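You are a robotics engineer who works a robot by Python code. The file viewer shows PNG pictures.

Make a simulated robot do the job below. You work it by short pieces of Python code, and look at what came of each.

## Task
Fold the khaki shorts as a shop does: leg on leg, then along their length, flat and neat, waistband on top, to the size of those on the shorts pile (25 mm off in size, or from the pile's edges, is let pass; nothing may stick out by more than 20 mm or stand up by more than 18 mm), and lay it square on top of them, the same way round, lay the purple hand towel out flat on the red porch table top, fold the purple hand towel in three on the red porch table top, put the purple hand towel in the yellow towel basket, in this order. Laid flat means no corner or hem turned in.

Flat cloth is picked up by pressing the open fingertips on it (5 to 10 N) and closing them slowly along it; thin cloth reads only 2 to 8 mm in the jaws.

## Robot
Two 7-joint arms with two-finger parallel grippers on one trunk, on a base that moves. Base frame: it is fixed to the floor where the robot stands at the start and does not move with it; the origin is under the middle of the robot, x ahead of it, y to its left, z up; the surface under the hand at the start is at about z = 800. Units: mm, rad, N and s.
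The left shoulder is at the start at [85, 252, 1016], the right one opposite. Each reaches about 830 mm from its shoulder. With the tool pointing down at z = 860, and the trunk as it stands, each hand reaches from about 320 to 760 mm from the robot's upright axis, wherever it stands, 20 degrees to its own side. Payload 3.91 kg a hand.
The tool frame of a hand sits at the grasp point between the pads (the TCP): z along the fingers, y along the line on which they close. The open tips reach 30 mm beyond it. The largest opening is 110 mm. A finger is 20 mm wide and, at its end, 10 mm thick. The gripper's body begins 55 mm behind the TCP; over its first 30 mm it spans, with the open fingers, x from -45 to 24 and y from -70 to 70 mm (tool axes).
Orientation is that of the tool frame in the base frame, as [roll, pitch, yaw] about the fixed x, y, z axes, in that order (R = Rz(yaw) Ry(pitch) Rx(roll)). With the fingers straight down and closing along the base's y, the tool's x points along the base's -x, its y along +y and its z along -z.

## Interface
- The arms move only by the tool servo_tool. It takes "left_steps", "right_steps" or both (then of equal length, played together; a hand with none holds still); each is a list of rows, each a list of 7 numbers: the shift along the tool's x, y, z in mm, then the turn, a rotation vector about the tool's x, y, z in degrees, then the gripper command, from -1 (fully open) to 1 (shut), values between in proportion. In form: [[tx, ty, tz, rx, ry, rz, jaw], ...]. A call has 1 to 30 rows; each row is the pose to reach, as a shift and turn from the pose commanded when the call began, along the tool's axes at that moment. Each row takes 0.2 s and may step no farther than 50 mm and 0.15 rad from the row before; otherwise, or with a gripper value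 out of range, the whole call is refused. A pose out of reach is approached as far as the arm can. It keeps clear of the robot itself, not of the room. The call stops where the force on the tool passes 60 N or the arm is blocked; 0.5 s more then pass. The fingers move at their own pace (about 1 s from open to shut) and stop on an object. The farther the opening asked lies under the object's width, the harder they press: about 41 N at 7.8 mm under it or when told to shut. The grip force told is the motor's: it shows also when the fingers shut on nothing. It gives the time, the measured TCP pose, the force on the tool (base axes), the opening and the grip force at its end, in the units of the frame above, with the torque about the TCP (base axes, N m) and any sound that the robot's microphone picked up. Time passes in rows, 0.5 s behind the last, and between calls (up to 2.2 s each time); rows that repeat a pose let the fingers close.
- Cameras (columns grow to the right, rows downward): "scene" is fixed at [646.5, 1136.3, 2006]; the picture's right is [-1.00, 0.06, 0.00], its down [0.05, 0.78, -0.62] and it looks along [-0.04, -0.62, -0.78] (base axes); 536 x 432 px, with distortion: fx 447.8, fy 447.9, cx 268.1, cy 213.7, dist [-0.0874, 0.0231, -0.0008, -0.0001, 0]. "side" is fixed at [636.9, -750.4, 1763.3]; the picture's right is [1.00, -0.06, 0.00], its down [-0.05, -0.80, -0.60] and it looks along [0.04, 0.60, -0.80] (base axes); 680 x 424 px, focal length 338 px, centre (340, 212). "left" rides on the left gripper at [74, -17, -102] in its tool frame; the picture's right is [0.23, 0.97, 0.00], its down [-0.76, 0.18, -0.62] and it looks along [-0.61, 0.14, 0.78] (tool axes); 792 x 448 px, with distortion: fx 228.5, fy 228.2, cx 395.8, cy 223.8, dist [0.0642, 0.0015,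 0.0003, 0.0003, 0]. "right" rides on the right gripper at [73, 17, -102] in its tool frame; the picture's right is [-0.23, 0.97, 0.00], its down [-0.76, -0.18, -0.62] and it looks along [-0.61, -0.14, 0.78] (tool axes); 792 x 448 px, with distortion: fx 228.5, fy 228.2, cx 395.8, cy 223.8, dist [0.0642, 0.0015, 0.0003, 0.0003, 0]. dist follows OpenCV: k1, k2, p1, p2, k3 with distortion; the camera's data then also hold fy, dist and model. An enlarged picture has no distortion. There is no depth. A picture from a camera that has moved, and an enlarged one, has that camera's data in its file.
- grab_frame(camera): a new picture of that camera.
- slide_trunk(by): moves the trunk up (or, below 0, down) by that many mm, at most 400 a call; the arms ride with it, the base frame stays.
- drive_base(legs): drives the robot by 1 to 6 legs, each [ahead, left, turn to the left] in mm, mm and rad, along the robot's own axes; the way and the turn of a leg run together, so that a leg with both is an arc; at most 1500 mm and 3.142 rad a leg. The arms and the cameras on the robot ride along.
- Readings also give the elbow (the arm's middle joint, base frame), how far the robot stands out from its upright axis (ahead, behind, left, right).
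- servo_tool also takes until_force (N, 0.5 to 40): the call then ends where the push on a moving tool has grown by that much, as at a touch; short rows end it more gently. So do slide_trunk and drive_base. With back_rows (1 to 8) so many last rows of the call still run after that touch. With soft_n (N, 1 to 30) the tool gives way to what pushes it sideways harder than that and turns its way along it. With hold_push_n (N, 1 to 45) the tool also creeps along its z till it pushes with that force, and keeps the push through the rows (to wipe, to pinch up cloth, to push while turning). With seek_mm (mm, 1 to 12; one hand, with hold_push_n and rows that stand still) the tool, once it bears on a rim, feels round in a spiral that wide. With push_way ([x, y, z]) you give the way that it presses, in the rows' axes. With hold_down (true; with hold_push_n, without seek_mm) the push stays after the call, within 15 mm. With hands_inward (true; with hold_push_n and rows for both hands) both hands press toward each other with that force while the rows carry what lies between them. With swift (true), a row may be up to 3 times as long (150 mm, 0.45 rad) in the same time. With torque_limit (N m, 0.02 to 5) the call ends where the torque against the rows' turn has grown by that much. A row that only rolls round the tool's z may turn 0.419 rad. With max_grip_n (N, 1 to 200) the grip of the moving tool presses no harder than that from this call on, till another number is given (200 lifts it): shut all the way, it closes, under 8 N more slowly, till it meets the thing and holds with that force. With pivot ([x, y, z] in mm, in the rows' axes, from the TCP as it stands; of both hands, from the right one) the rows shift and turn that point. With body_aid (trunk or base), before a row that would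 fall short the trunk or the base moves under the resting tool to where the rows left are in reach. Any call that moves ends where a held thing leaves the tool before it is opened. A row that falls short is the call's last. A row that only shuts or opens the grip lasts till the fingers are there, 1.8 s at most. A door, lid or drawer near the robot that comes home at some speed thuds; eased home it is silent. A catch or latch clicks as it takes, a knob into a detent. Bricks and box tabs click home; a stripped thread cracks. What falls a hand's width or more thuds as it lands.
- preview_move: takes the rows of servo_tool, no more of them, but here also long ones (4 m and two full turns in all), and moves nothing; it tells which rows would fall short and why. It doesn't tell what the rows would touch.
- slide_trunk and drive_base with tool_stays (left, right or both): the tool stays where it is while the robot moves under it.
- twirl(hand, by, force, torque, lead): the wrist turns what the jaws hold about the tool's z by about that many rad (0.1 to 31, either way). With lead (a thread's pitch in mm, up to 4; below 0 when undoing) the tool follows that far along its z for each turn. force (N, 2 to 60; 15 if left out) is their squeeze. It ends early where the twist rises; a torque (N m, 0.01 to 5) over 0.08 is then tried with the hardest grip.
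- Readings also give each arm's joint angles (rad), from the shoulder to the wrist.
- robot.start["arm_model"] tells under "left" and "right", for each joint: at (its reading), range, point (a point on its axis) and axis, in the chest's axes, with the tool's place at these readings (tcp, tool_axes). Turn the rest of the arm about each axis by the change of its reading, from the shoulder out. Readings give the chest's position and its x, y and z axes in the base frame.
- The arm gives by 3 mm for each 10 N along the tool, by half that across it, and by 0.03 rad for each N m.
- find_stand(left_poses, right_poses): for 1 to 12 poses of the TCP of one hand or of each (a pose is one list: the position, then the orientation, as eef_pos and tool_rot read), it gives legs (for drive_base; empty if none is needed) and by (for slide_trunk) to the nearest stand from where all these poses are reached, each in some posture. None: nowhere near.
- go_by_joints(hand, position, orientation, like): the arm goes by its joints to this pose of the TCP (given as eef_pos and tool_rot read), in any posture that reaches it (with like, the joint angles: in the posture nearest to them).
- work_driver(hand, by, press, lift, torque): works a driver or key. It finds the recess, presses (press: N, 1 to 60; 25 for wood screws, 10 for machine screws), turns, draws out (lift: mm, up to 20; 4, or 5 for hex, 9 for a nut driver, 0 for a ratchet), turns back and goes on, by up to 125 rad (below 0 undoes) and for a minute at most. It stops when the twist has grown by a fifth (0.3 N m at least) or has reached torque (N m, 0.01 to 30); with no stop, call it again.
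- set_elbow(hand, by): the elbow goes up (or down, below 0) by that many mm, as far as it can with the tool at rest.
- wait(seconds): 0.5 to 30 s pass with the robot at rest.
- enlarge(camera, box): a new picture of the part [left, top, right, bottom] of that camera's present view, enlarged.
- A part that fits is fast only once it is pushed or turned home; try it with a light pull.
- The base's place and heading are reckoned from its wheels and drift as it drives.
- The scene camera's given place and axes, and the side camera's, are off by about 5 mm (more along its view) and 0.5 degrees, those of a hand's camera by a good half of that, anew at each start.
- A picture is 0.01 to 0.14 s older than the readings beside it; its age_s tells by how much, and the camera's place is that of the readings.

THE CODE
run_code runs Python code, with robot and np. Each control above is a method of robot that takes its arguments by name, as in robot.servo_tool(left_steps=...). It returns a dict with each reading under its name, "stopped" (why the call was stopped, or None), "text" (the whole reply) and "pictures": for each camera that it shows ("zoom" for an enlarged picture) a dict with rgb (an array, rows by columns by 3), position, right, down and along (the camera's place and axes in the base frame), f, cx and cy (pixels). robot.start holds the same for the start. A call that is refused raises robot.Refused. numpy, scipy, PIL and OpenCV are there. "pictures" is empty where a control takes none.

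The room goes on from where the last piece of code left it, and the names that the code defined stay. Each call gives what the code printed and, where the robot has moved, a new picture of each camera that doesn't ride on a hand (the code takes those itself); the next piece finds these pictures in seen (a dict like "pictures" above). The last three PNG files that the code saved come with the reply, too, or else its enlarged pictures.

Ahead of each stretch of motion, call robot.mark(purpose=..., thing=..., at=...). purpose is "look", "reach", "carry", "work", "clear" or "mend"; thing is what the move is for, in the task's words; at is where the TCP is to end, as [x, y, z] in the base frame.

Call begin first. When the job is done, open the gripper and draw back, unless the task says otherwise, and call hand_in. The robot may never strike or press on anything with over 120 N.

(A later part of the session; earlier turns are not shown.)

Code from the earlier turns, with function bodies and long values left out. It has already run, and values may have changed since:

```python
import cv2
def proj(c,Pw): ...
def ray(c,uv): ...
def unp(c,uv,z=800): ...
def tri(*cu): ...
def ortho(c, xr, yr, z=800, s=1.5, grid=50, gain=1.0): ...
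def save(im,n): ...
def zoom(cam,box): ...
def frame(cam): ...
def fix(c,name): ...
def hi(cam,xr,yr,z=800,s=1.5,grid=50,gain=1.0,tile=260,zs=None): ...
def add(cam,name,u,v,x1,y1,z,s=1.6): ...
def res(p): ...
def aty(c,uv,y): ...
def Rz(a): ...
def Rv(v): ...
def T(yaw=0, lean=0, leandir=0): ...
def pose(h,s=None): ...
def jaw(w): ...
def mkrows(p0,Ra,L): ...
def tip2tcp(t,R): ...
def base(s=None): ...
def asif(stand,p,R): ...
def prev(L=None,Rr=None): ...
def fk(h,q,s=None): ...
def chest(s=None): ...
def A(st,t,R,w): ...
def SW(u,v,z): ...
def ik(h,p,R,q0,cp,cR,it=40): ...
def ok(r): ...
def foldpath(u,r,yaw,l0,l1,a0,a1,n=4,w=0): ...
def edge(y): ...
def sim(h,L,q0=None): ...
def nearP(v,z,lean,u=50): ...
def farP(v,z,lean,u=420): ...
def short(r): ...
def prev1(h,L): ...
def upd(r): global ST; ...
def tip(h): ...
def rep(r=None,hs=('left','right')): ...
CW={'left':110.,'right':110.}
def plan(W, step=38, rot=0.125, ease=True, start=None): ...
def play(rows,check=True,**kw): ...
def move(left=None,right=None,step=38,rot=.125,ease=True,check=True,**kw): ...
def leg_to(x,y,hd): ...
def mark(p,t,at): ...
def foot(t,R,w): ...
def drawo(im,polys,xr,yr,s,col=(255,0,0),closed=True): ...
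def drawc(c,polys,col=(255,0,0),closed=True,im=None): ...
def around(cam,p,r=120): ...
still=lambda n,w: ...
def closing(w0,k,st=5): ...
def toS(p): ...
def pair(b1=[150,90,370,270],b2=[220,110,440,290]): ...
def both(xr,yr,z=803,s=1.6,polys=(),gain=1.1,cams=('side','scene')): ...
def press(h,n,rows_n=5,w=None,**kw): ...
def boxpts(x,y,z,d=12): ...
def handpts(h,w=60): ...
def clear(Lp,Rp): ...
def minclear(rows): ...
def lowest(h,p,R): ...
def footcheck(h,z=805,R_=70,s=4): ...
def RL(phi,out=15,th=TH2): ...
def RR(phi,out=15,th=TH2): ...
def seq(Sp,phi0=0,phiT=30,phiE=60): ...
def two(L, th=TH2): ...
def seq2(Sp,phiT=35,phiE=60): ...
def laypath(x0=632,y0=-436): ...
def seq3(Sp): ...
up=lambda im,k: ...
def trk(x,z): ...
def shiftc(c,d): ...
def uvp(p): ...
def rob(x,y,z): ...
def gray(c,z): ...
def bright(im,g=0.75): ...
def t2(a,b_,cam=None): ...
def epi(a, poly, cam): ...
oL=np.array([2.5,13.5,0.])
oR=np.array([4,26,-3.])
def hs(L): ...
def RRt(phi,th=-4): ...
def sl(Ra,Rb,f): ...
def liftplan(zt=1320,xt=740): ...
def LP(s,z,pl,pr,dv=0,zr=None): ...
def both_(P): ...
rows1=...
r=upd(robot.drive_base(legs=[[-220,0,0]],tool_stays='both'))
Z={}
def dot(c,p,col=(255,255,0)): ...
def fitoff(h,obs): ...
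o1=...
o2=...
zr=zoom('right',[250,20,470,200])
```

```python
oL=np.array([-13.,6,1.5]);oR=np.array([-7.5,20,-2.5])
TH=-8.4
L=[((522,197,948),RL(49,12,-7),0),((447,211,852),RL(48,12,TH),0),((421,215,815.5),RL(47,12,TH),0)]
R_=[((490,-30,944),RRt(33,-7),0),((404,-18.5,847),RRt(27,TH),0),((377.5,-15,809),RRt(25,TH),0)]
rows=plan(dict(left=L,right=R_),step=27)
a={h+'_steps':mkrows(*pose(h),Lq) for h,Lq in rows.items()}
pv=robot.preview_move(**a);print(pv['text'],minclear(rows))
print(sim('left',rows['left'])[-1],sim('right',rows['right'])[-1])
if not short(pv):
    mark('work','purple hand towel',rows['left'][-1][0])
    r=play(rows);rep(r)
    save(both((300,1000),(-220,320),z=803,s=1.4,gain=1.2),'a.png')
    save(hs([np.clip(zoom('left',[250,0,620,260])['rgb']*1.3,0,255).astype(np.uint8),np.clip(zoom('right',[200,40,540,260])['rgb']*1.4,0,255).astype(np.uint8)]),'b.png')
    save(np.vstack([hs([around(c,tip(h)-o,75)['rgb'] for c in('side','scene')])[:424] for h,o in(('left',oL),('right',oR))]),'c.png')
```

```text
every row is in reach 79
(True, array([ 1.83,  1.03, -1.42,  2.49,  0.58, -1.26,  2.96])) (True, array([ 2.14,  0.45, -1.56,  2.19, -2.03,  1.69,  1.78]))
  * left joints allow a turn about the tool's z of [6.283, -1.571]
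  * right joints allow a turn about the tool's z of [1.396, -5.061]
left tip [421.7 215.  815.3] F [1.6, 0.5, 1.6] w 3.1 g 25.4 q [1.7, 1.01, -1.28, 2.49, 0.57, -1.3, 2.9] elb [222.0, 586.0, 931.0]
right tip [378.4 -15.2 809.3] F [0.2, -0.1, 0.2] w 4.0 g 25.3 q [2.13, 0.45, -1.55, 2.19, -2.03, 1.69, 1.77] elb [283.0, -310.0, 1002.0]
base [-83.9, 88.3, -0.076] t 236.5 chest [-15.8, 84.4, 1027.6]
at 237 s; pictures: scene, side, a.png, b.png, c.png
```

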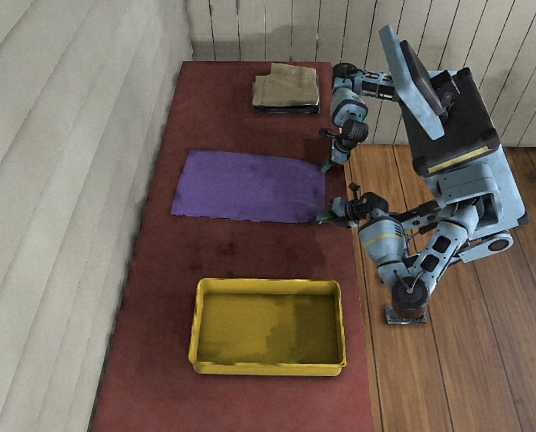

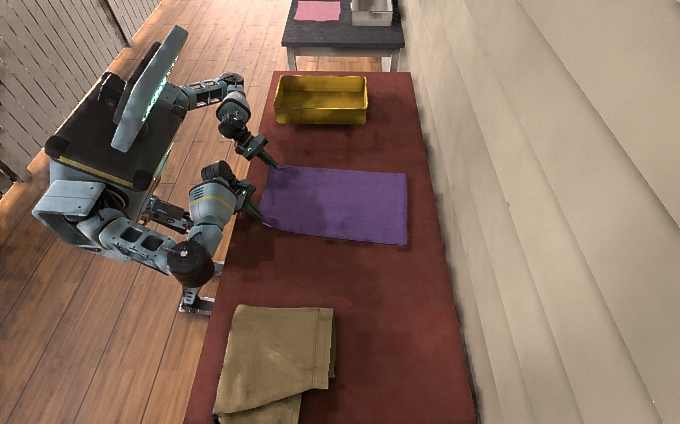

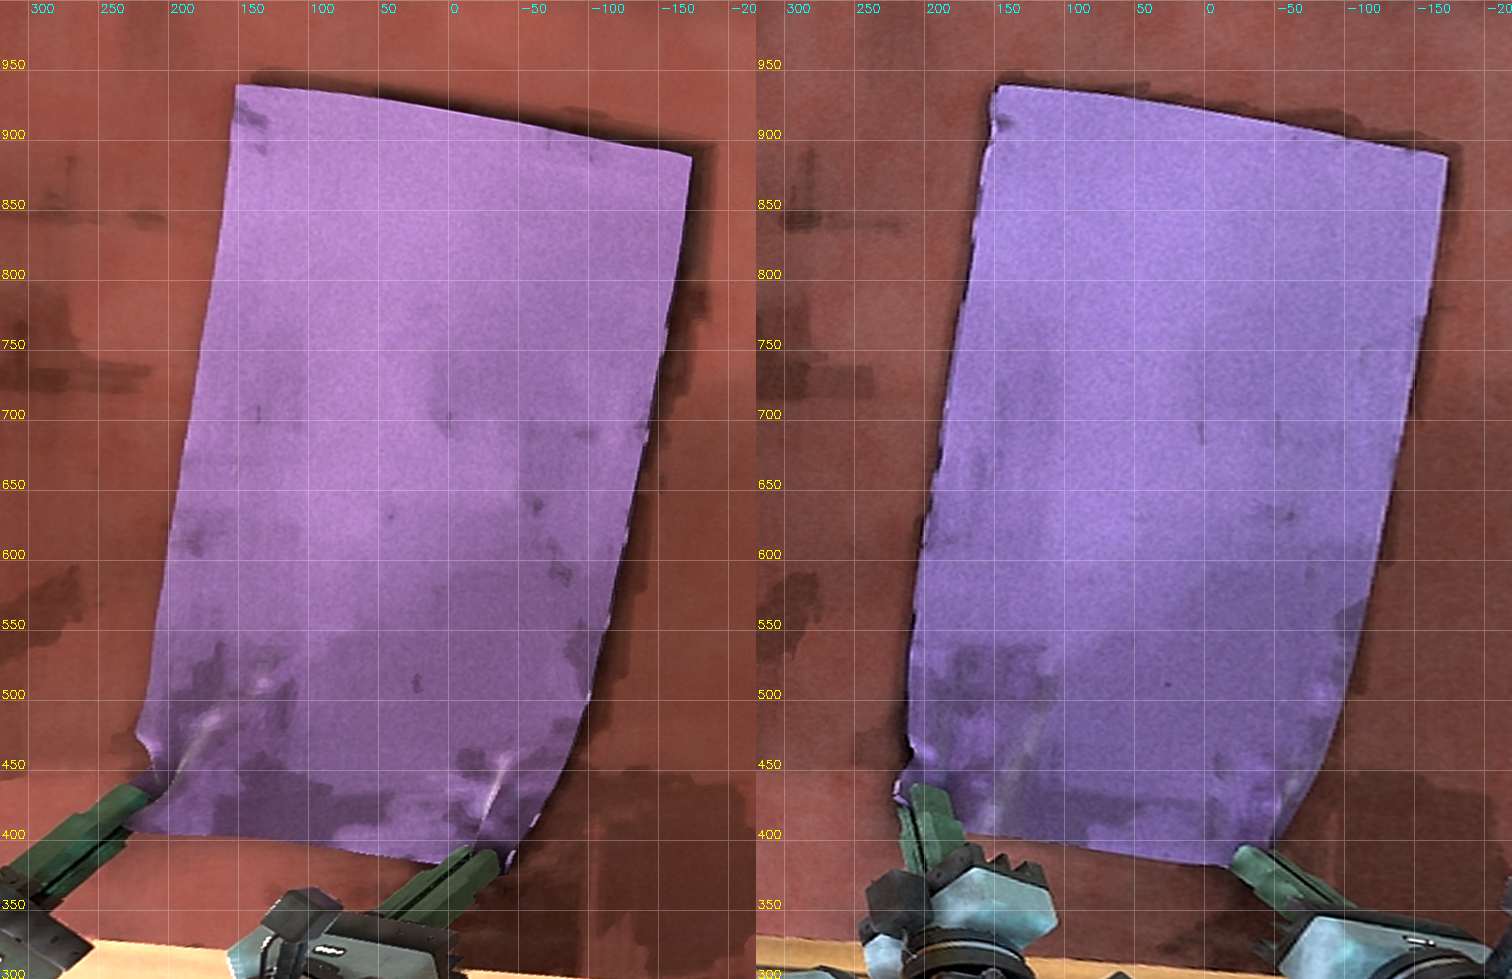

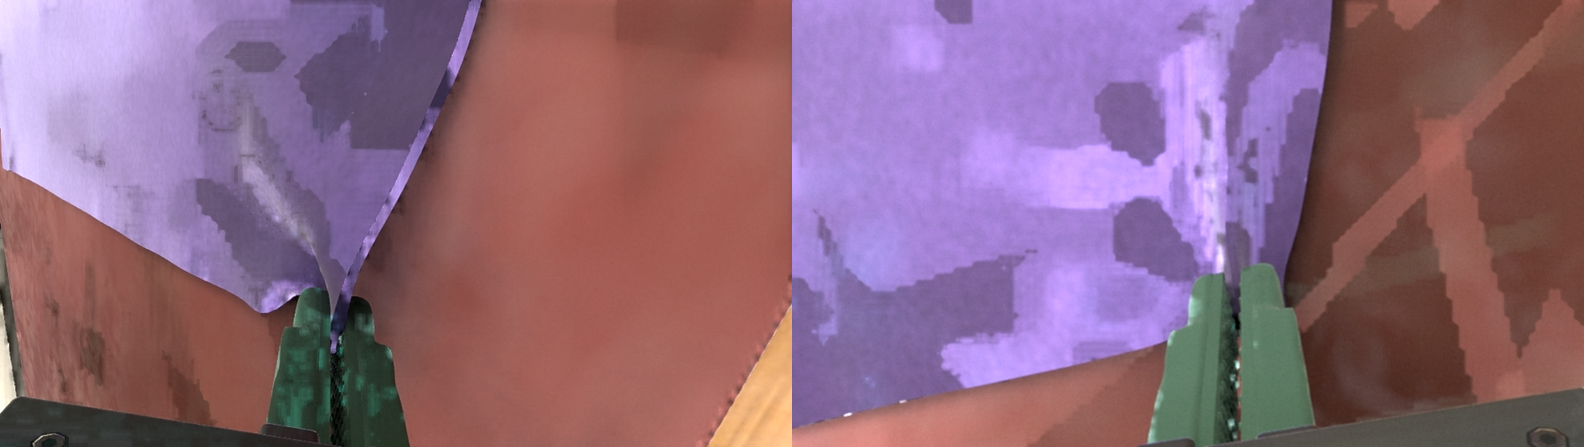

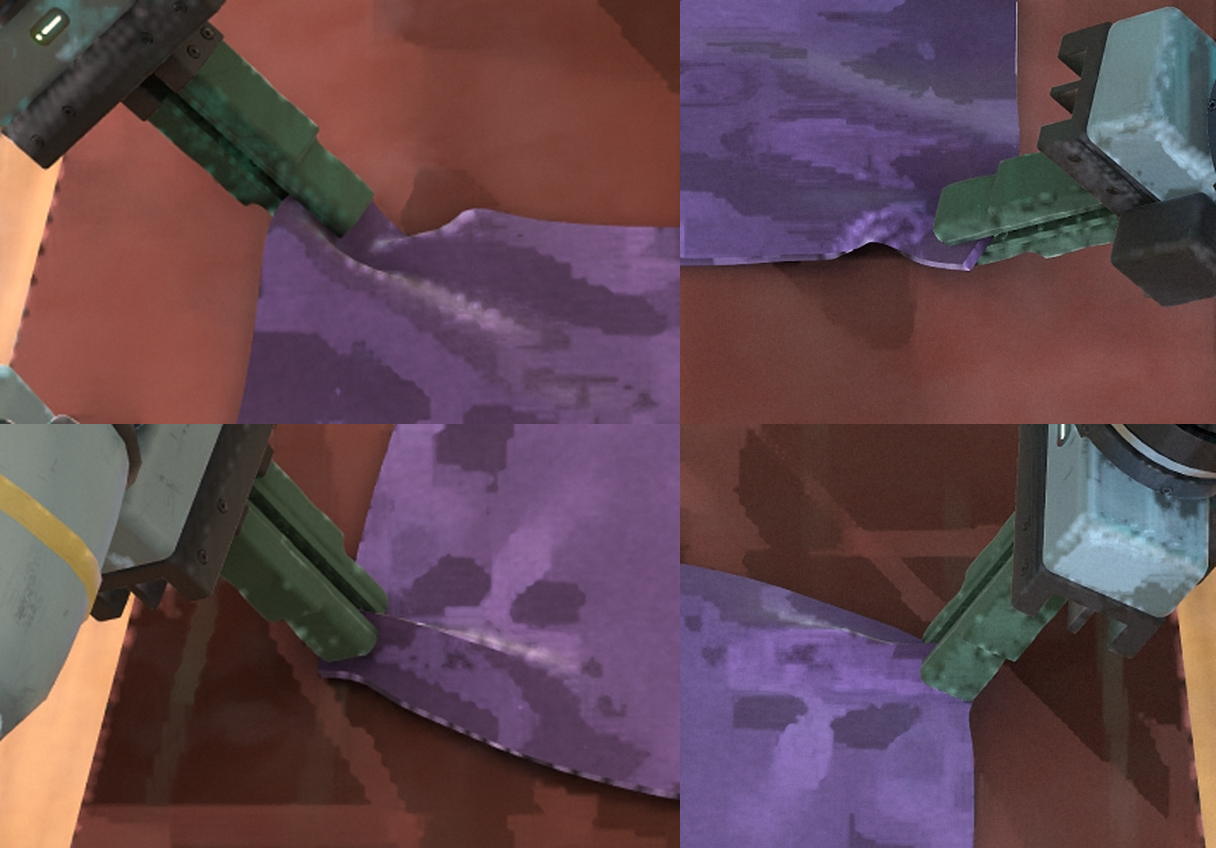

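```python
pw=(pose('right')[1].T@np.array([0,0,-1.])).round(3).tolist()
ws=[12,18,24,30,36,42,48,48]
steps=[[0,0,0,0,0,0,1]]*4+[[0,(w-4)/2,0,0,0,0,jaw(w)] for w in ws]
mark('work','purple hand towel',pose('right')[0]+pose('right')[1][:,1]*22-[0,0,4])
r=upd(robot.servo_tool(right_steps=steps,hold_push_n=4.5,push_way=pw));CW['right']=48;rep(r)
save(both((300,620),(-160,300),z=803,s=1.7,gain=1.2),'a.png')
save(hs([np.clip(zoom('right',[200,40,540,260])['rgb']*1.4,0,255).astype(np.uint8),around('side',tip('right')-oR,75)['rgb']]),'b.png')
```

```text
* right joints allow a turn about the tool's z of [1.396, -5.061]
left tip [421.7 214.8 815.3] F [1.5, 0.4, 1.6] w 3.1 g 25.1 q [1.7, 1.01, -1.28, 2.49, 0.57, -1.3, 2.9] elb [222.0, 586.0, 931.0]
right tip [375.2 -36.8 807.9] F [0.0, 0.3, 1.0] w 47.8 g 0.1 q [2.12, 0.52, -1.54, 2.24, -2.04, 1.68, 1.75] elb [272.0, -332.0, 1000.0]
base [-83.9, 88.3, -0.076] t 239.2 chest [-15.7, 84.4, 1027.5]
at 239 s; pictures: scene, side, a.png, b.png
```

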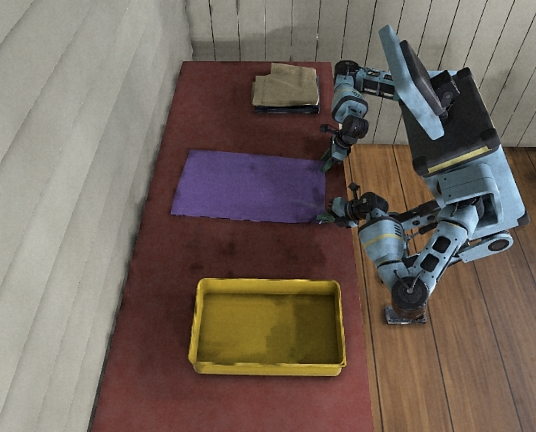

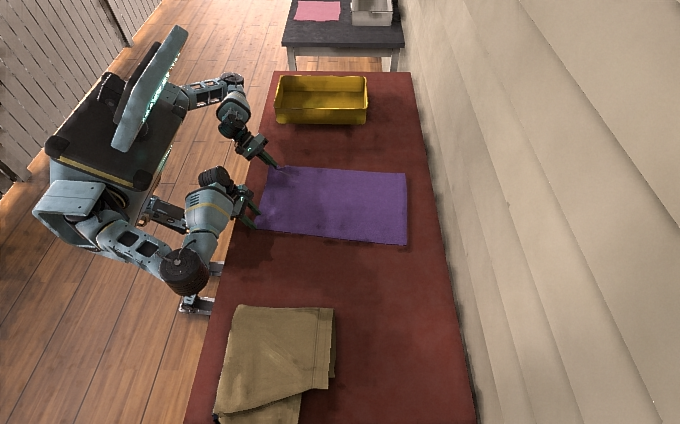

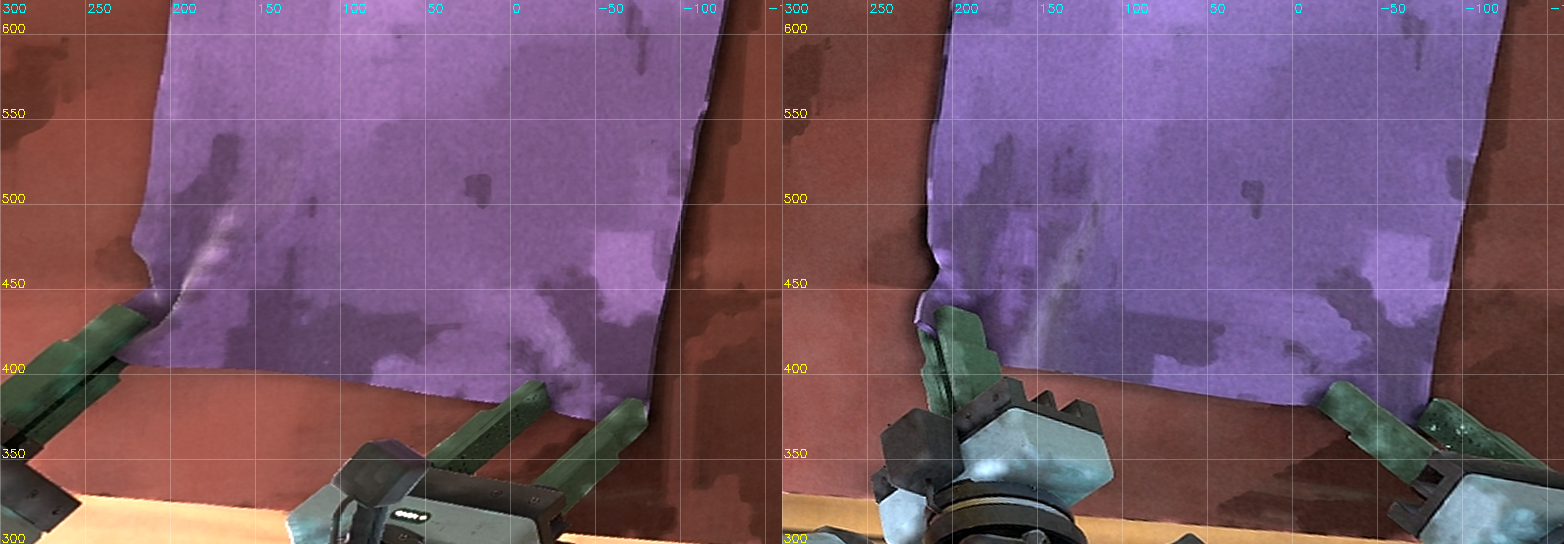

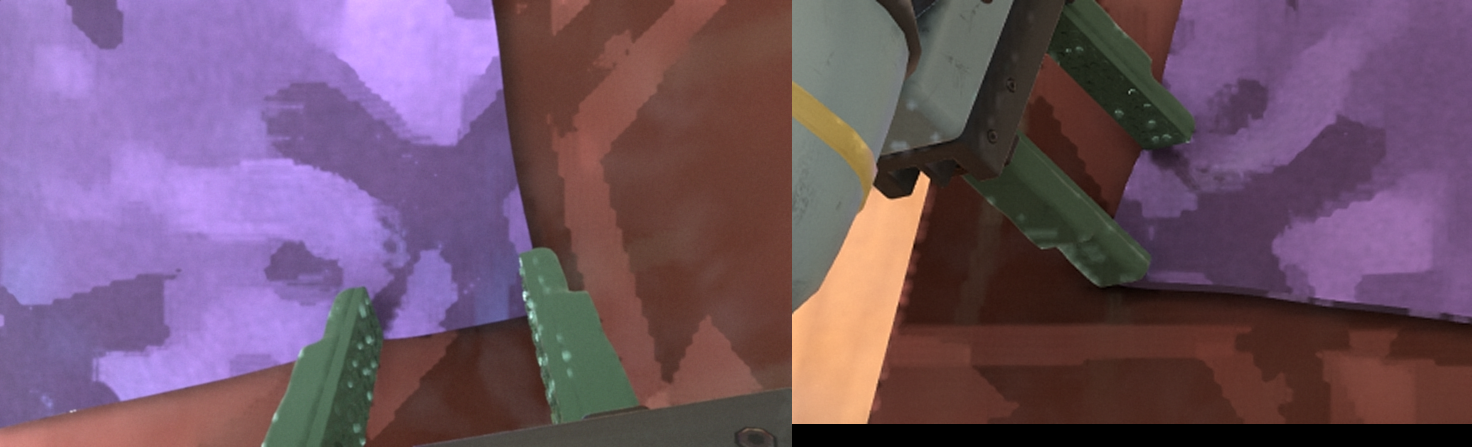

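```python
Rl=pose('left')[1];Rr_=pose('right')[1];tl=tip('left');tr=tip('right')
p1=tl+[-6,7,0.5];p2=p1-Rl[:,1]*6.5+[0,2,0]
ra=plan(dict(left=[(p1,Rl,0)]),step=6,ease=False)['left']
ra+=[(tip2tcp(p2,Rl),Rl,16)]*2
Rm=RL(42,13,TH)
rb=plan(dict(left=[(p2+[-3,18,0],Rl,16),(p2+[-3,38,8],RL(45,12,TH),18),(p2+[25,36,50],RL(30,14,TH),30),(np.array([480,215,885.]),RL(15,15,TH),45)],
             right=[(tr,Rr_,48),(tr+[0,0,4],Rr_,48),(tr+[15,-3,40],sl(Rr_,RR(15,15,TH),.3),48),(np.array([440,-45,880.]),sl(Rr_,RR(15,15,TH),.7),50)]),step=22,rot=.12,
        start=dict(left=(p2,Rl,16),right=(tr,Rr_,48)))
rows=dict(left=ra+rb['left'],right=[pose('right')+(48,)]*len(ra)+rb['right'])
a={h+'_steps':mkrows(*pose(h),Lq) for h,Lq in rows.items()}
pv=robot.preview_move(**a);print(len(rows['left']),pv['text'],minclear(rows))
if not short(pv):
    mark('clear','purple hand towel',rows['left'][-1][0])
    r=play(rows);rep(r)
    save(both((300,1000),(-220,320),z=803,s=1.4,gain=1.2),'a.png')
    save(np.vstack([frame('left')['rgb'],frame('right')['rgb']]),'b.png')
    save(np.vstack([hs([around(c,np.array(p),75)['rgb'] for c in('side','scene')])[:424] for p in((430,210,803),(390,-60,803))]),'c.png')
```

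```text
17 every row is in reach 112
  * left joints allow a turn about the tool's z of [5.411, -0.524]
  * right joints allow a turn about the tool's z of [2.793, -3.316]
left tip [480.  214.6 884.1] F [0.4, -0.1, 0.5] w 44.8 g 0.0 q [2.0, 0.78, -1.11, 1.88, 1.49, -1.57, 2.52] elb [289.0, 529.0, 984.0]
right tip [439.8 -44.4 880.4] F [-0.2, -0.3, -0.1] w 50.9 g 0.1 q [2.27, 0.65, -1.48, 2.02, -1.76, 1.41, 0.33] elb [249.0, -367.0, 1045.0]
base [-83.9, 88.3, -0.076] t 243.1 chest [-15.9, 84.4, 1027.8]
at 243 s; pictures: scene, side, a.png, b.png, c.png
```

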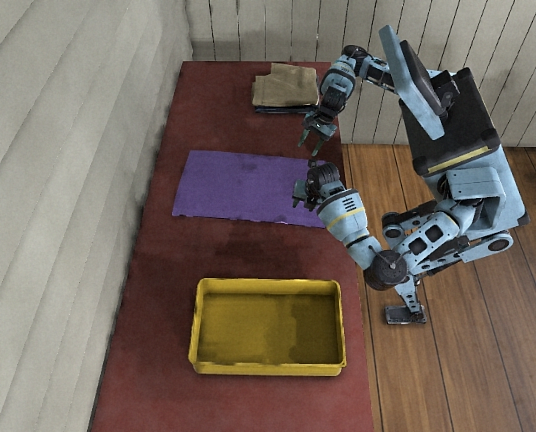

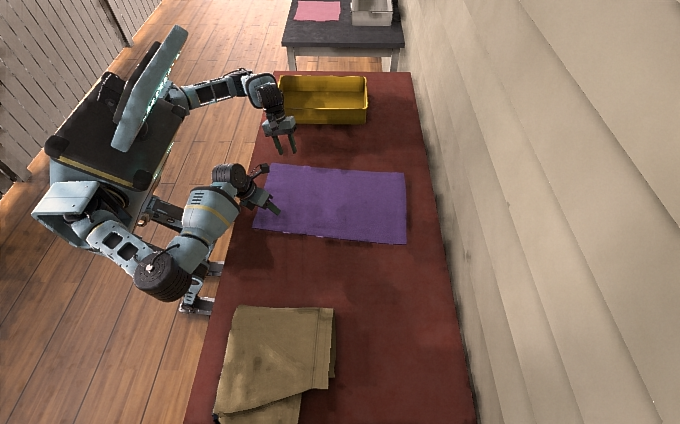

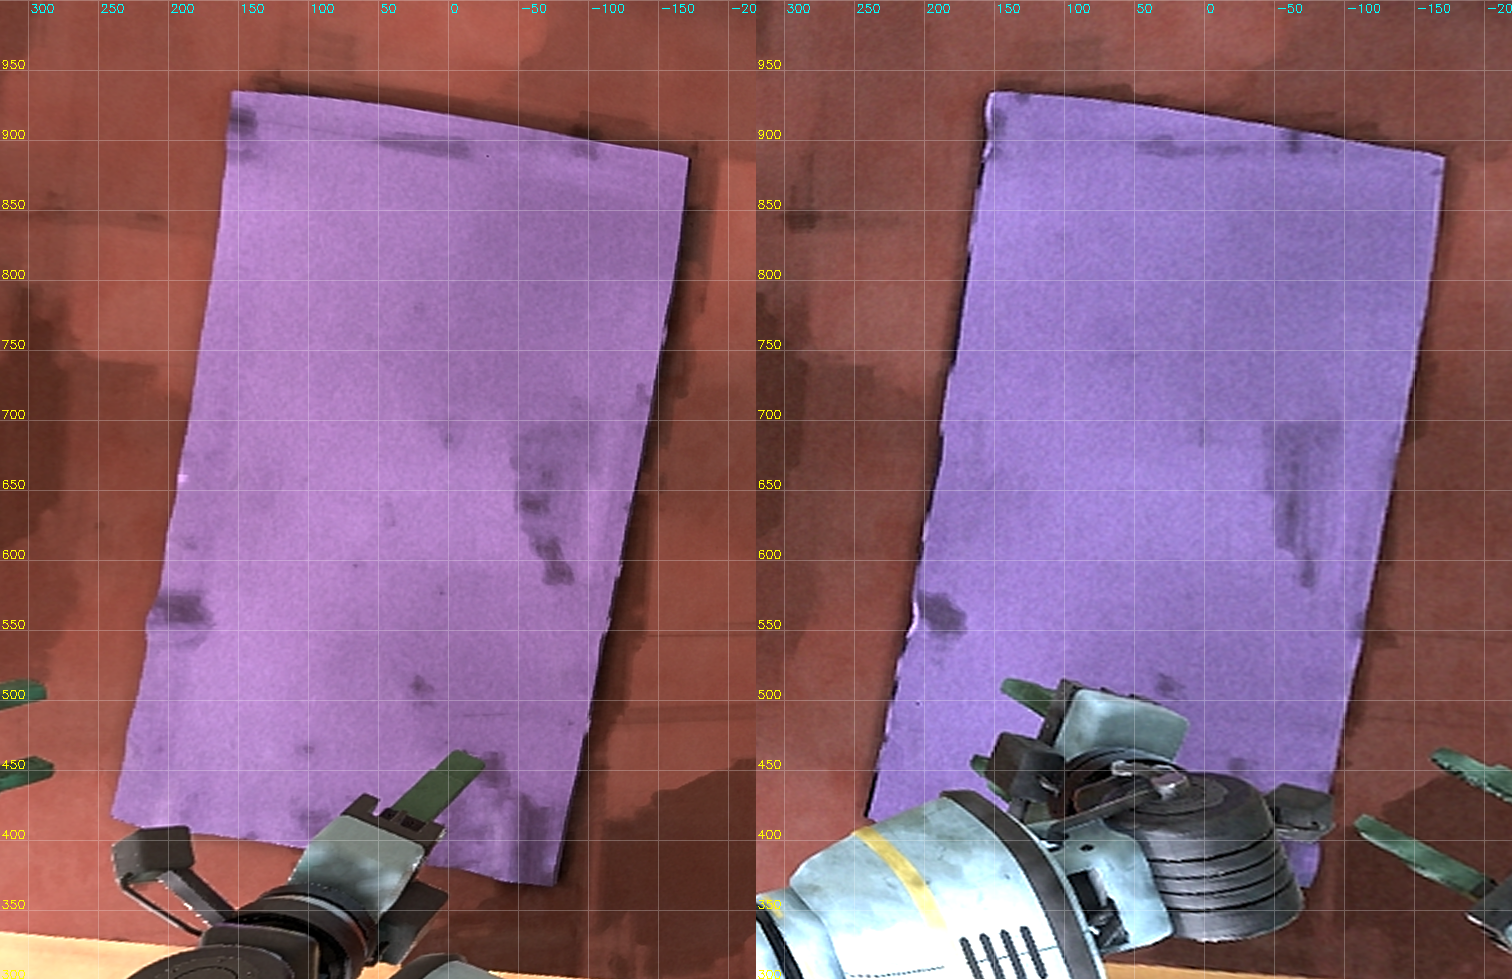

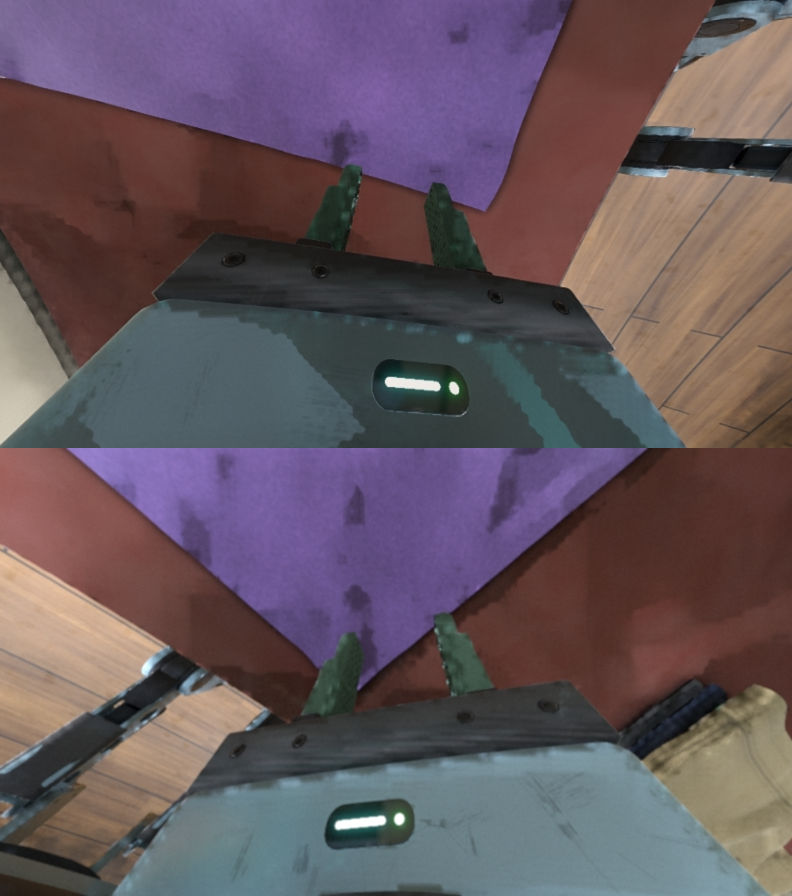

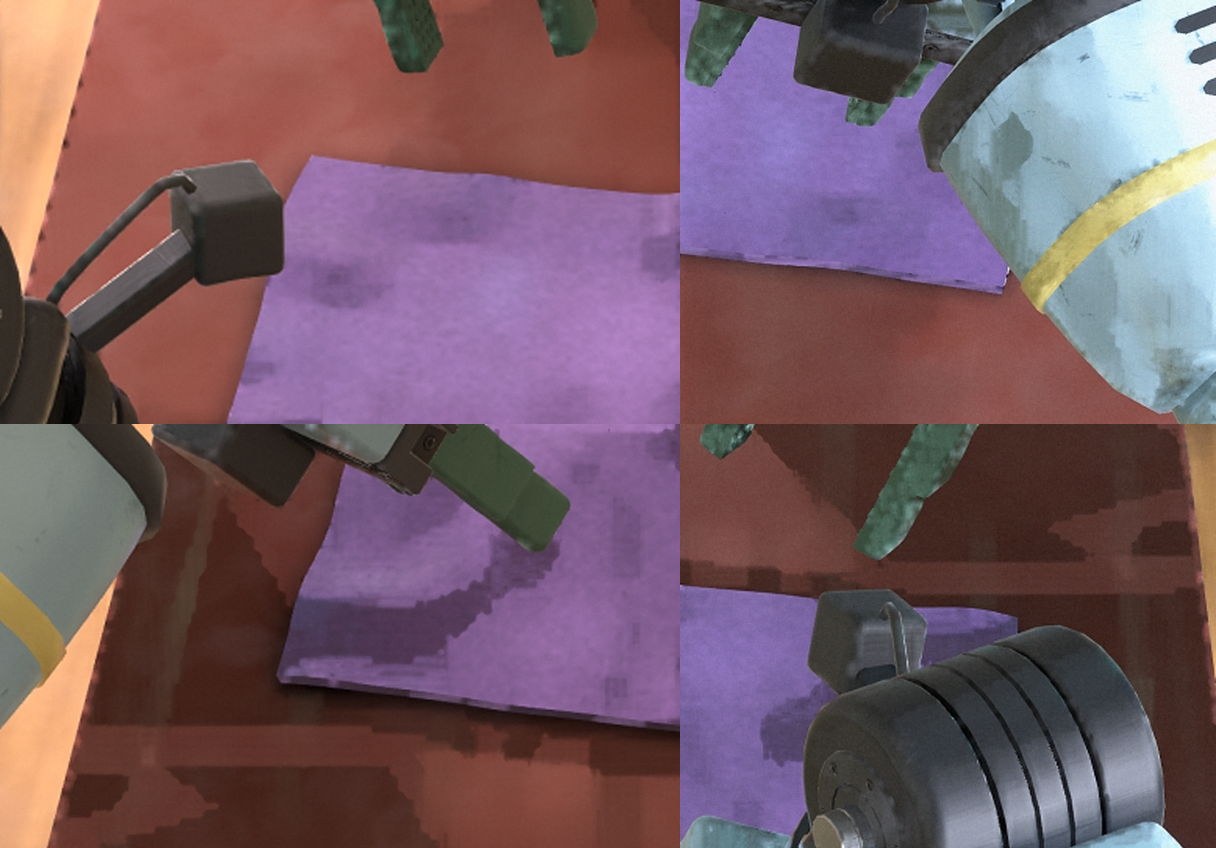

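```python
p=np.array((390,-60,803.));a_,b_=around('side',p,75),around('scene',p,75)
print('NR',tri((a_,(280,255)),(b_,(337,193))))
p=np.array((430,210,803.));a_,b_=around('side',p,75),around('scene',p,75)
print('NL',tri((a_,(312,155)),(b_,(322,289))))
def mask(im):
    im=im.astype(float);return (im[...,2]>im[...,1]*1.25)&(im[...,2]>im[...,0]*0.95)
def outline(cam,xr,yr,z,s=2):
    im=hi(cam,xr,yr,z=z,s=s,grid=10000);m=mask(im).astype(np.uint8)
    m=cv2.morphologyEx(m,cv2.MORPH_OPEN,np.ones((3,3),np.uint8))
    c=max(cv2.findContours(m,cv2.RETR_EXTERNAL,cv2.CHAIN_APPROX_NONE)[0],key=cv2.contourArea)[:,0]
    return np.c_[xr[1]-c[:,1]/s,yr[1]-c[:,0]/s]
P=outline('side',(330,980),(-210,280),804)
rc=cv2.minAreaRect(P.astype(np.float32));print(rc)
for nm,d in(('FL',(1,1)),('FR',(1,-1)),('NR',(-1,-1)),('NL',(-1,1))):
    print(nm,P[np.argmax(P@(Rz(-9)[:2,:2]@np.array(d,float)))])
p=np.array((560,205,803.));save(hs([around('scene',p,110)['rgb'],around('side',np.array((880,-140,803.)),110)['rgb']]),'a.png')
```

```text
NR (array([367.24478591, -75.53846184, 801.73618683]), [1.4, 1.4])
NL (array([416.90748072, 241.56301496, 802.49564035]), [0.7, 0.7])
((650.7060546875, 30.74639892578125), (334.57000732421875, 539.7034301757812), 80.47423553466797)
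FL [934. 152.]
FR [ 887.  -172.5]
NR [368.5 -75. ]
NL [417.5 238.5]
at 243 s; pictures: a.png
```

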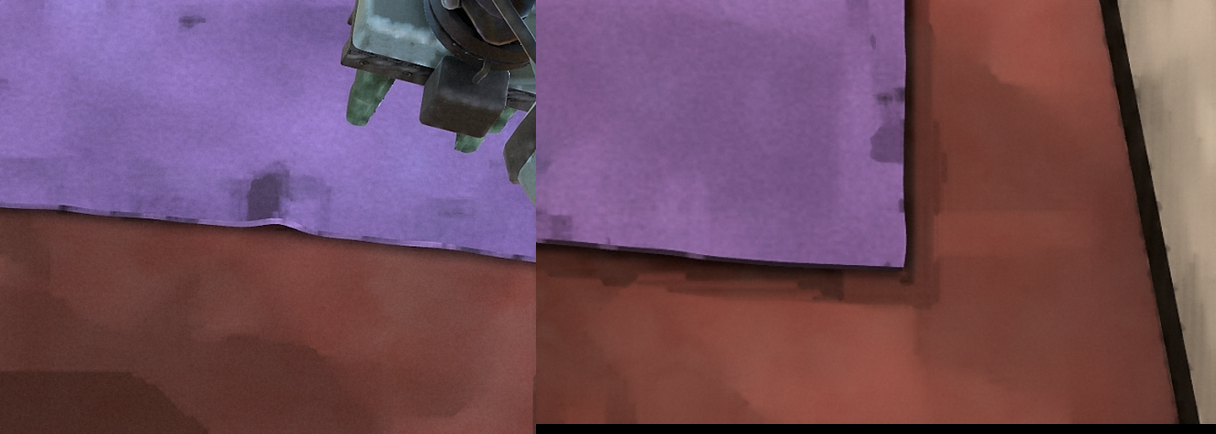

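```python
NL=np.array([417,240.]);NR=np.array([368,-75.]);FL=np.array([934,153.]);FR=np.array([887,-172.])
def edgept(C,Fq,a):
    d=(Fq-C)/np.linalg.norm(Fq-C);n=np.array([-d[1],d[0]])
    Q=P[(np.abs((P-C)@d-a)<25)&(np.abs((P-C)@n)<15)]
    return C+d*a+n*np.median((Q-C)@n)
EL,ER=edgept(NL,FL,163),edgept(NR,FR,163);w_=(EL-ER)/np.linalg.norm(EL-ER)
print(EL,ER,np.linalg.norm(EL-ER),np.degrees(np.arctan2(-w_[0],w_[1])))
PLt=np.r_[EL-w_*40,803];PRt=np.r_[ER+w_*40,803]
TH=-7.6
PL=PLt+oL;PR=PRt+oR;print(PL,PR)
Rl,Rr_=RL(0,15,TH),RR(0,15,TH)
rows=plan(dict(left=[(PL+[-20,8,52],RL(4,15,TH),50),(PL+[0,0,20],Rl,50)],right=[(PR+[-25,-4,55],sl(pose('right')[1],Rr_,.8),50),(PR+[0,0,20],Rr_,50)]),step=28)
a={h+'_steps':mkrows(*pose(h),Lq) for h,Lq in rows.items()}
pv=robot.preview_move(**a);print(len(rows['left']),pv['text'],minclear(rows))
if not short(pv):
    mark('reach','purple hand towel',rows['left'][-1][0])
    r=play(rows);rep(r)
    ims=[]
    for h,yr in(('left',(90,260)),('right',(-125,45))):
        xr=(350,700) if h=='right' else (380,730);s=2.5
        o=oL if h=='left' else oR
        poly=[np.array([np.r_[q,803]+o for q in (NL,EL,FL,FR,ER,NR)])]
        ims.append(drawo(hi(h,xr,yr,z=803+o[2],s=s,grid=25,gain=1.3),foot(tip(h),pose(h)[1],50)+poly,xr,yr,s))
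    save(hs(ims),'a.png')
```

```text
[576.39135447 204.93656124] [ 527.50656073 -108.7931337 ] 317.5154241085543 -8.856506393899808
[557.23293947 171.41348033 804.5       ] [526.16497573 -49.27005279 800.5       ]
8 every row is in reach 83
  * left joints allow a turn about the tool's z of [5.236, -0.698]
  * right joints allow a turn about the tool's z of [3.665, -2.269]
left tip [557.5 171.9 825.6] F [0.0, -0.3, 0.1] w 50.8 g 0.1 q [2.0, 0.44, -1.18, 1.25, 1.51, -1.63, 2.29] elb [337.0, 429.0, 973.0]
right tip [525.4 -50.3 820.2] F [-0.2, -0.2, -0.2] w 50.9 g 0.1 q [2.14, 0.44, -1.45, 1.33, -1.48, 1.45, -0.63] elb [285.0, -307.0, 1007.0]
base [-83.9, 88.3, -0.076] t 245.2 chest [-15.9, 84.2, 1027.8]
at 245 s; pictures: scene, side, a.png
```

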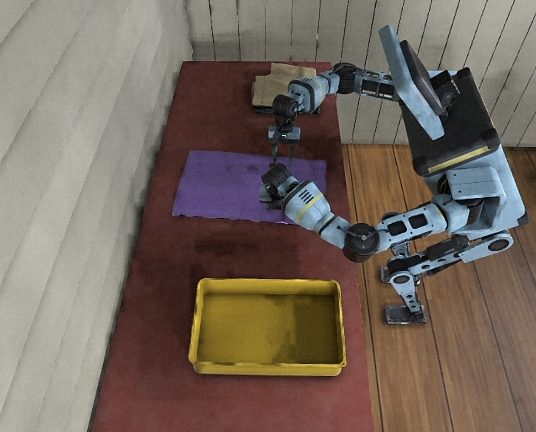

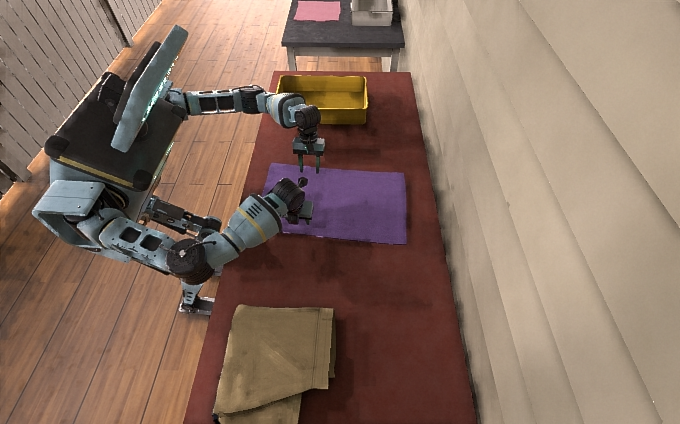

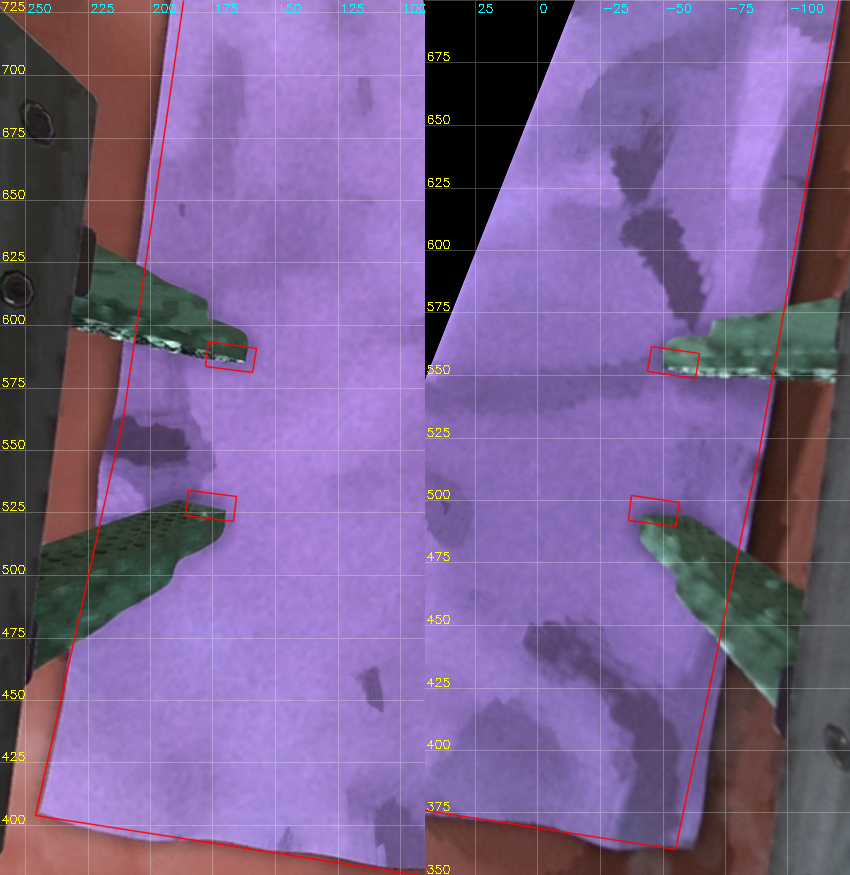

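```python
mark('reach','purple hand towel',tip2tcp(PL+[0,0,3],Rl))
r=move(left=[(PL+[0,0,4.5],Rl,50)],right=[(PR+[0,0,5.5],Rr_,50)],step=9,ease=False);rep(r)
mark('work','purple hand towel',tip2tcp(PL,Rl))
st_=still(4,50)+closing(50,0)
r=upd(robot.servo_tool(left_steps=st_,right_steps=st_,hold_push_n=7,push_way=[-0.259,0,0.966],max_grip_n=25));CW['left']=CW['right']=0;rep(r)
save(both((350,950),(-200,270),z=803,s=1.5,gain=1.2),'a.png')
save(hs([np.clip(zoom('left',[200,0,620,260])['rgb']*1.2,0,255).astype(np.uint8),np.clip(zoom('right',[180,0,600,260])['rgb']*1.3,0,255).astype(np.uint8)]),'b.png')
```

```text
* left joints allow a turn about the tool's z of [5.236, -0.698]
  * right joints allow a turn about the tool's z of [3.665, -2.269]
left tip [557.  171.5 809.1] F [0.3, -0.3, 2.4] w 49.6 g 0.1 q [1.98, 0.44, -1.19, 1.24, 1.5, -1.61, 2.28] elb [336.0, 428.0, 964.0]
right tip [526.2 -49.  806.3] F [-0.1, -0.2, 0.1] w 49.8 g 0.1 q [2.12, 0.44, -1.46, 1.32, -1.49, 1.43, -0.64] elb [285.0, -306.0, 1000.0]
base [-83.9, 88.3, -0.076] t 246.3 chest [-15.9, 84.4, 1027.8]
  * left_mean force [0.38, -0.18, 6.58]
  * right_mean force [0.03, -0.43, 6.6]
  * left joints allow a turn about the tool's z of [5.236, -0.698]
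  * right joints allow a turn about the tool's z of [3.665, -2.269]
left tip [556.  171.4 808.1] F [-1.7, 0.2, 7.2] w 4.2 g 25.8 q [1.97, 0.44, -1.18, 1.24, 1.5, -1.62, 2.28] elb [336.0, 428.0, 963.0]
right tip [526.  -48.5 804.5] F [0.3, -0.7, 7.2] w 4.3 g 25.0 q [2.11, 0.44, -1.46, 1.33, -1.49, 1.42, -0.64] elb [285.0, -307.0, 998.0]
base [-83.9, 88.3, -0.076] t 251.7 chest [-16.8, 84.3, 1027.8]
at 252 s; pictures: scene, side, a.png, b.png
```

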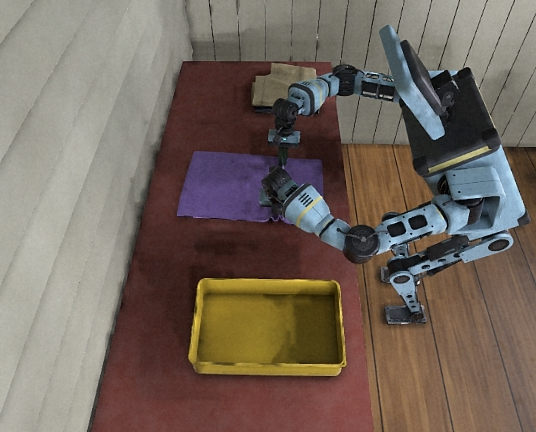

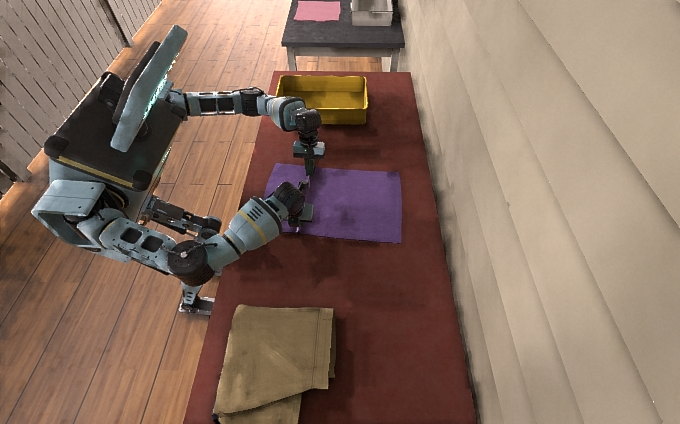

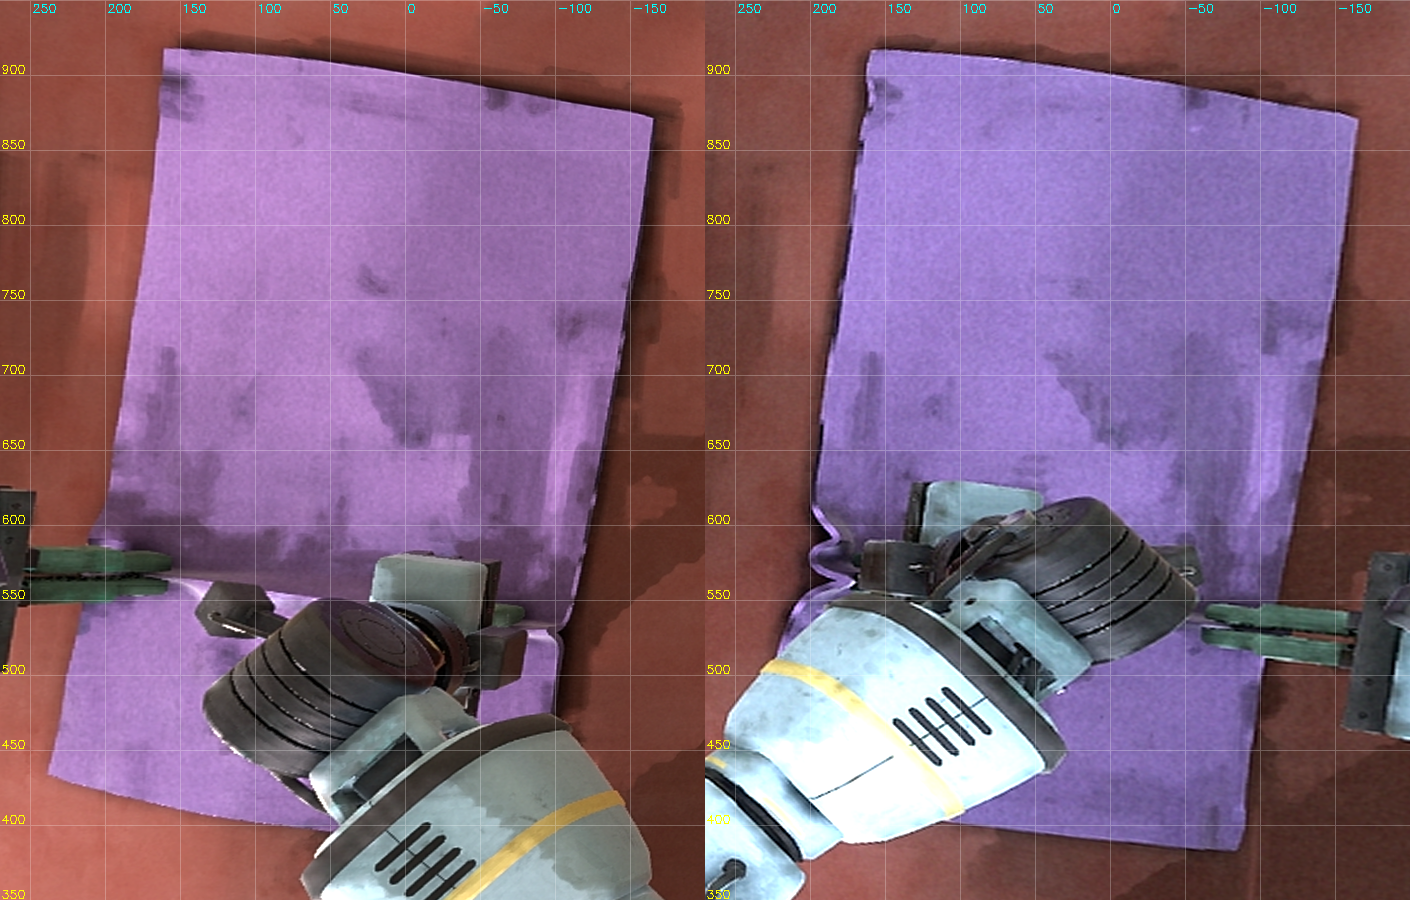

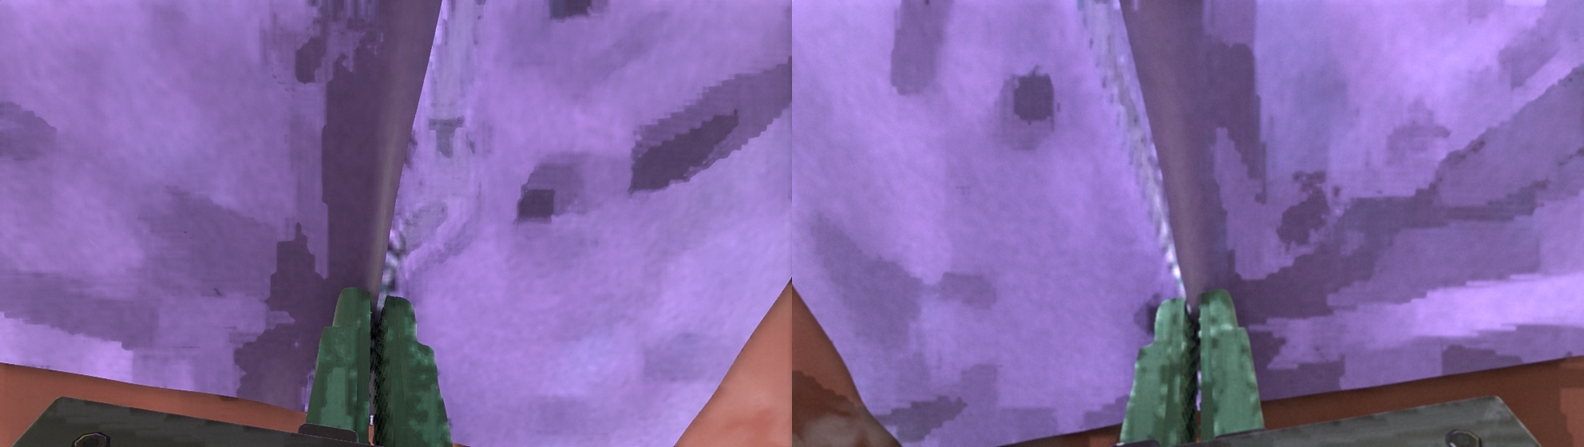

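```python
tl0,tr0=tip('left'),tip('right');u=Rz(TH)@np.array([1.,0,0]);v=Rz(TH)@np.array([0,1.,0])
tl0[2]=801.5+1;tr0[2]=797.5+1   # told height of the table top for each hand
def FP(s,h,p,dv=0,w=0,ds=0,dh=0):
    return (tl0+u*(s+ds)+v*dv+[0,0,h+dh],RL(p,15,TH),w),(tr0+u*(s-ds)-v*dv+[0,0,h-dh],RR(p,15,TH),w)
rows=plan(both_([FP(0,45,0),FP(-30,140,10,.5),FP(-85,280,25,1),FP(-120,368,33,1)]),step=30)
a={h+'_steps':mkrows(*pose(h),Lq) for h,Lq in rows.items()}
pv=robot.preview_move(**a);print(len(rows['left']),pv['text'],minclear(rows))
print(sim('left',rows['left'])[-1],sim('right',rows['right'])[-1])
if not short(pv):
    mark('work','purple hand towel',rows['left'][-1][0])
    r=play(rows);rep(r)
    pm=(tip('left')+tip('right'))/2-[0,20,200]
    zs,zd=around('scene',pm,270),around('side',pm,270)
    save(hs([zs['rgb'],zd['rgb']]),'a.png')
    save(np.vstack([frame('left')['rgb'],frame('right')['rgb']]),'c.png')
```

```text
15 right hand would fall short: row 15 (row 15: the arm would meet the robot's body; short by 9.0 mm and 0.017 rad; the last pose is in reach with the trunk moved by -50.0 mm; with body_aid the robot looks for a place from which the rows are in reach) 82
(True, array([ 2.52,  0.58, -0.9 ,  1.73,  1.6 , -1.87,  2.64])) (True, array([ 2.74,  0.53, -1.2 ,  1.75, -1.45,  1.71, -0.28]))
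at 252 s; pictures: scene, side
```

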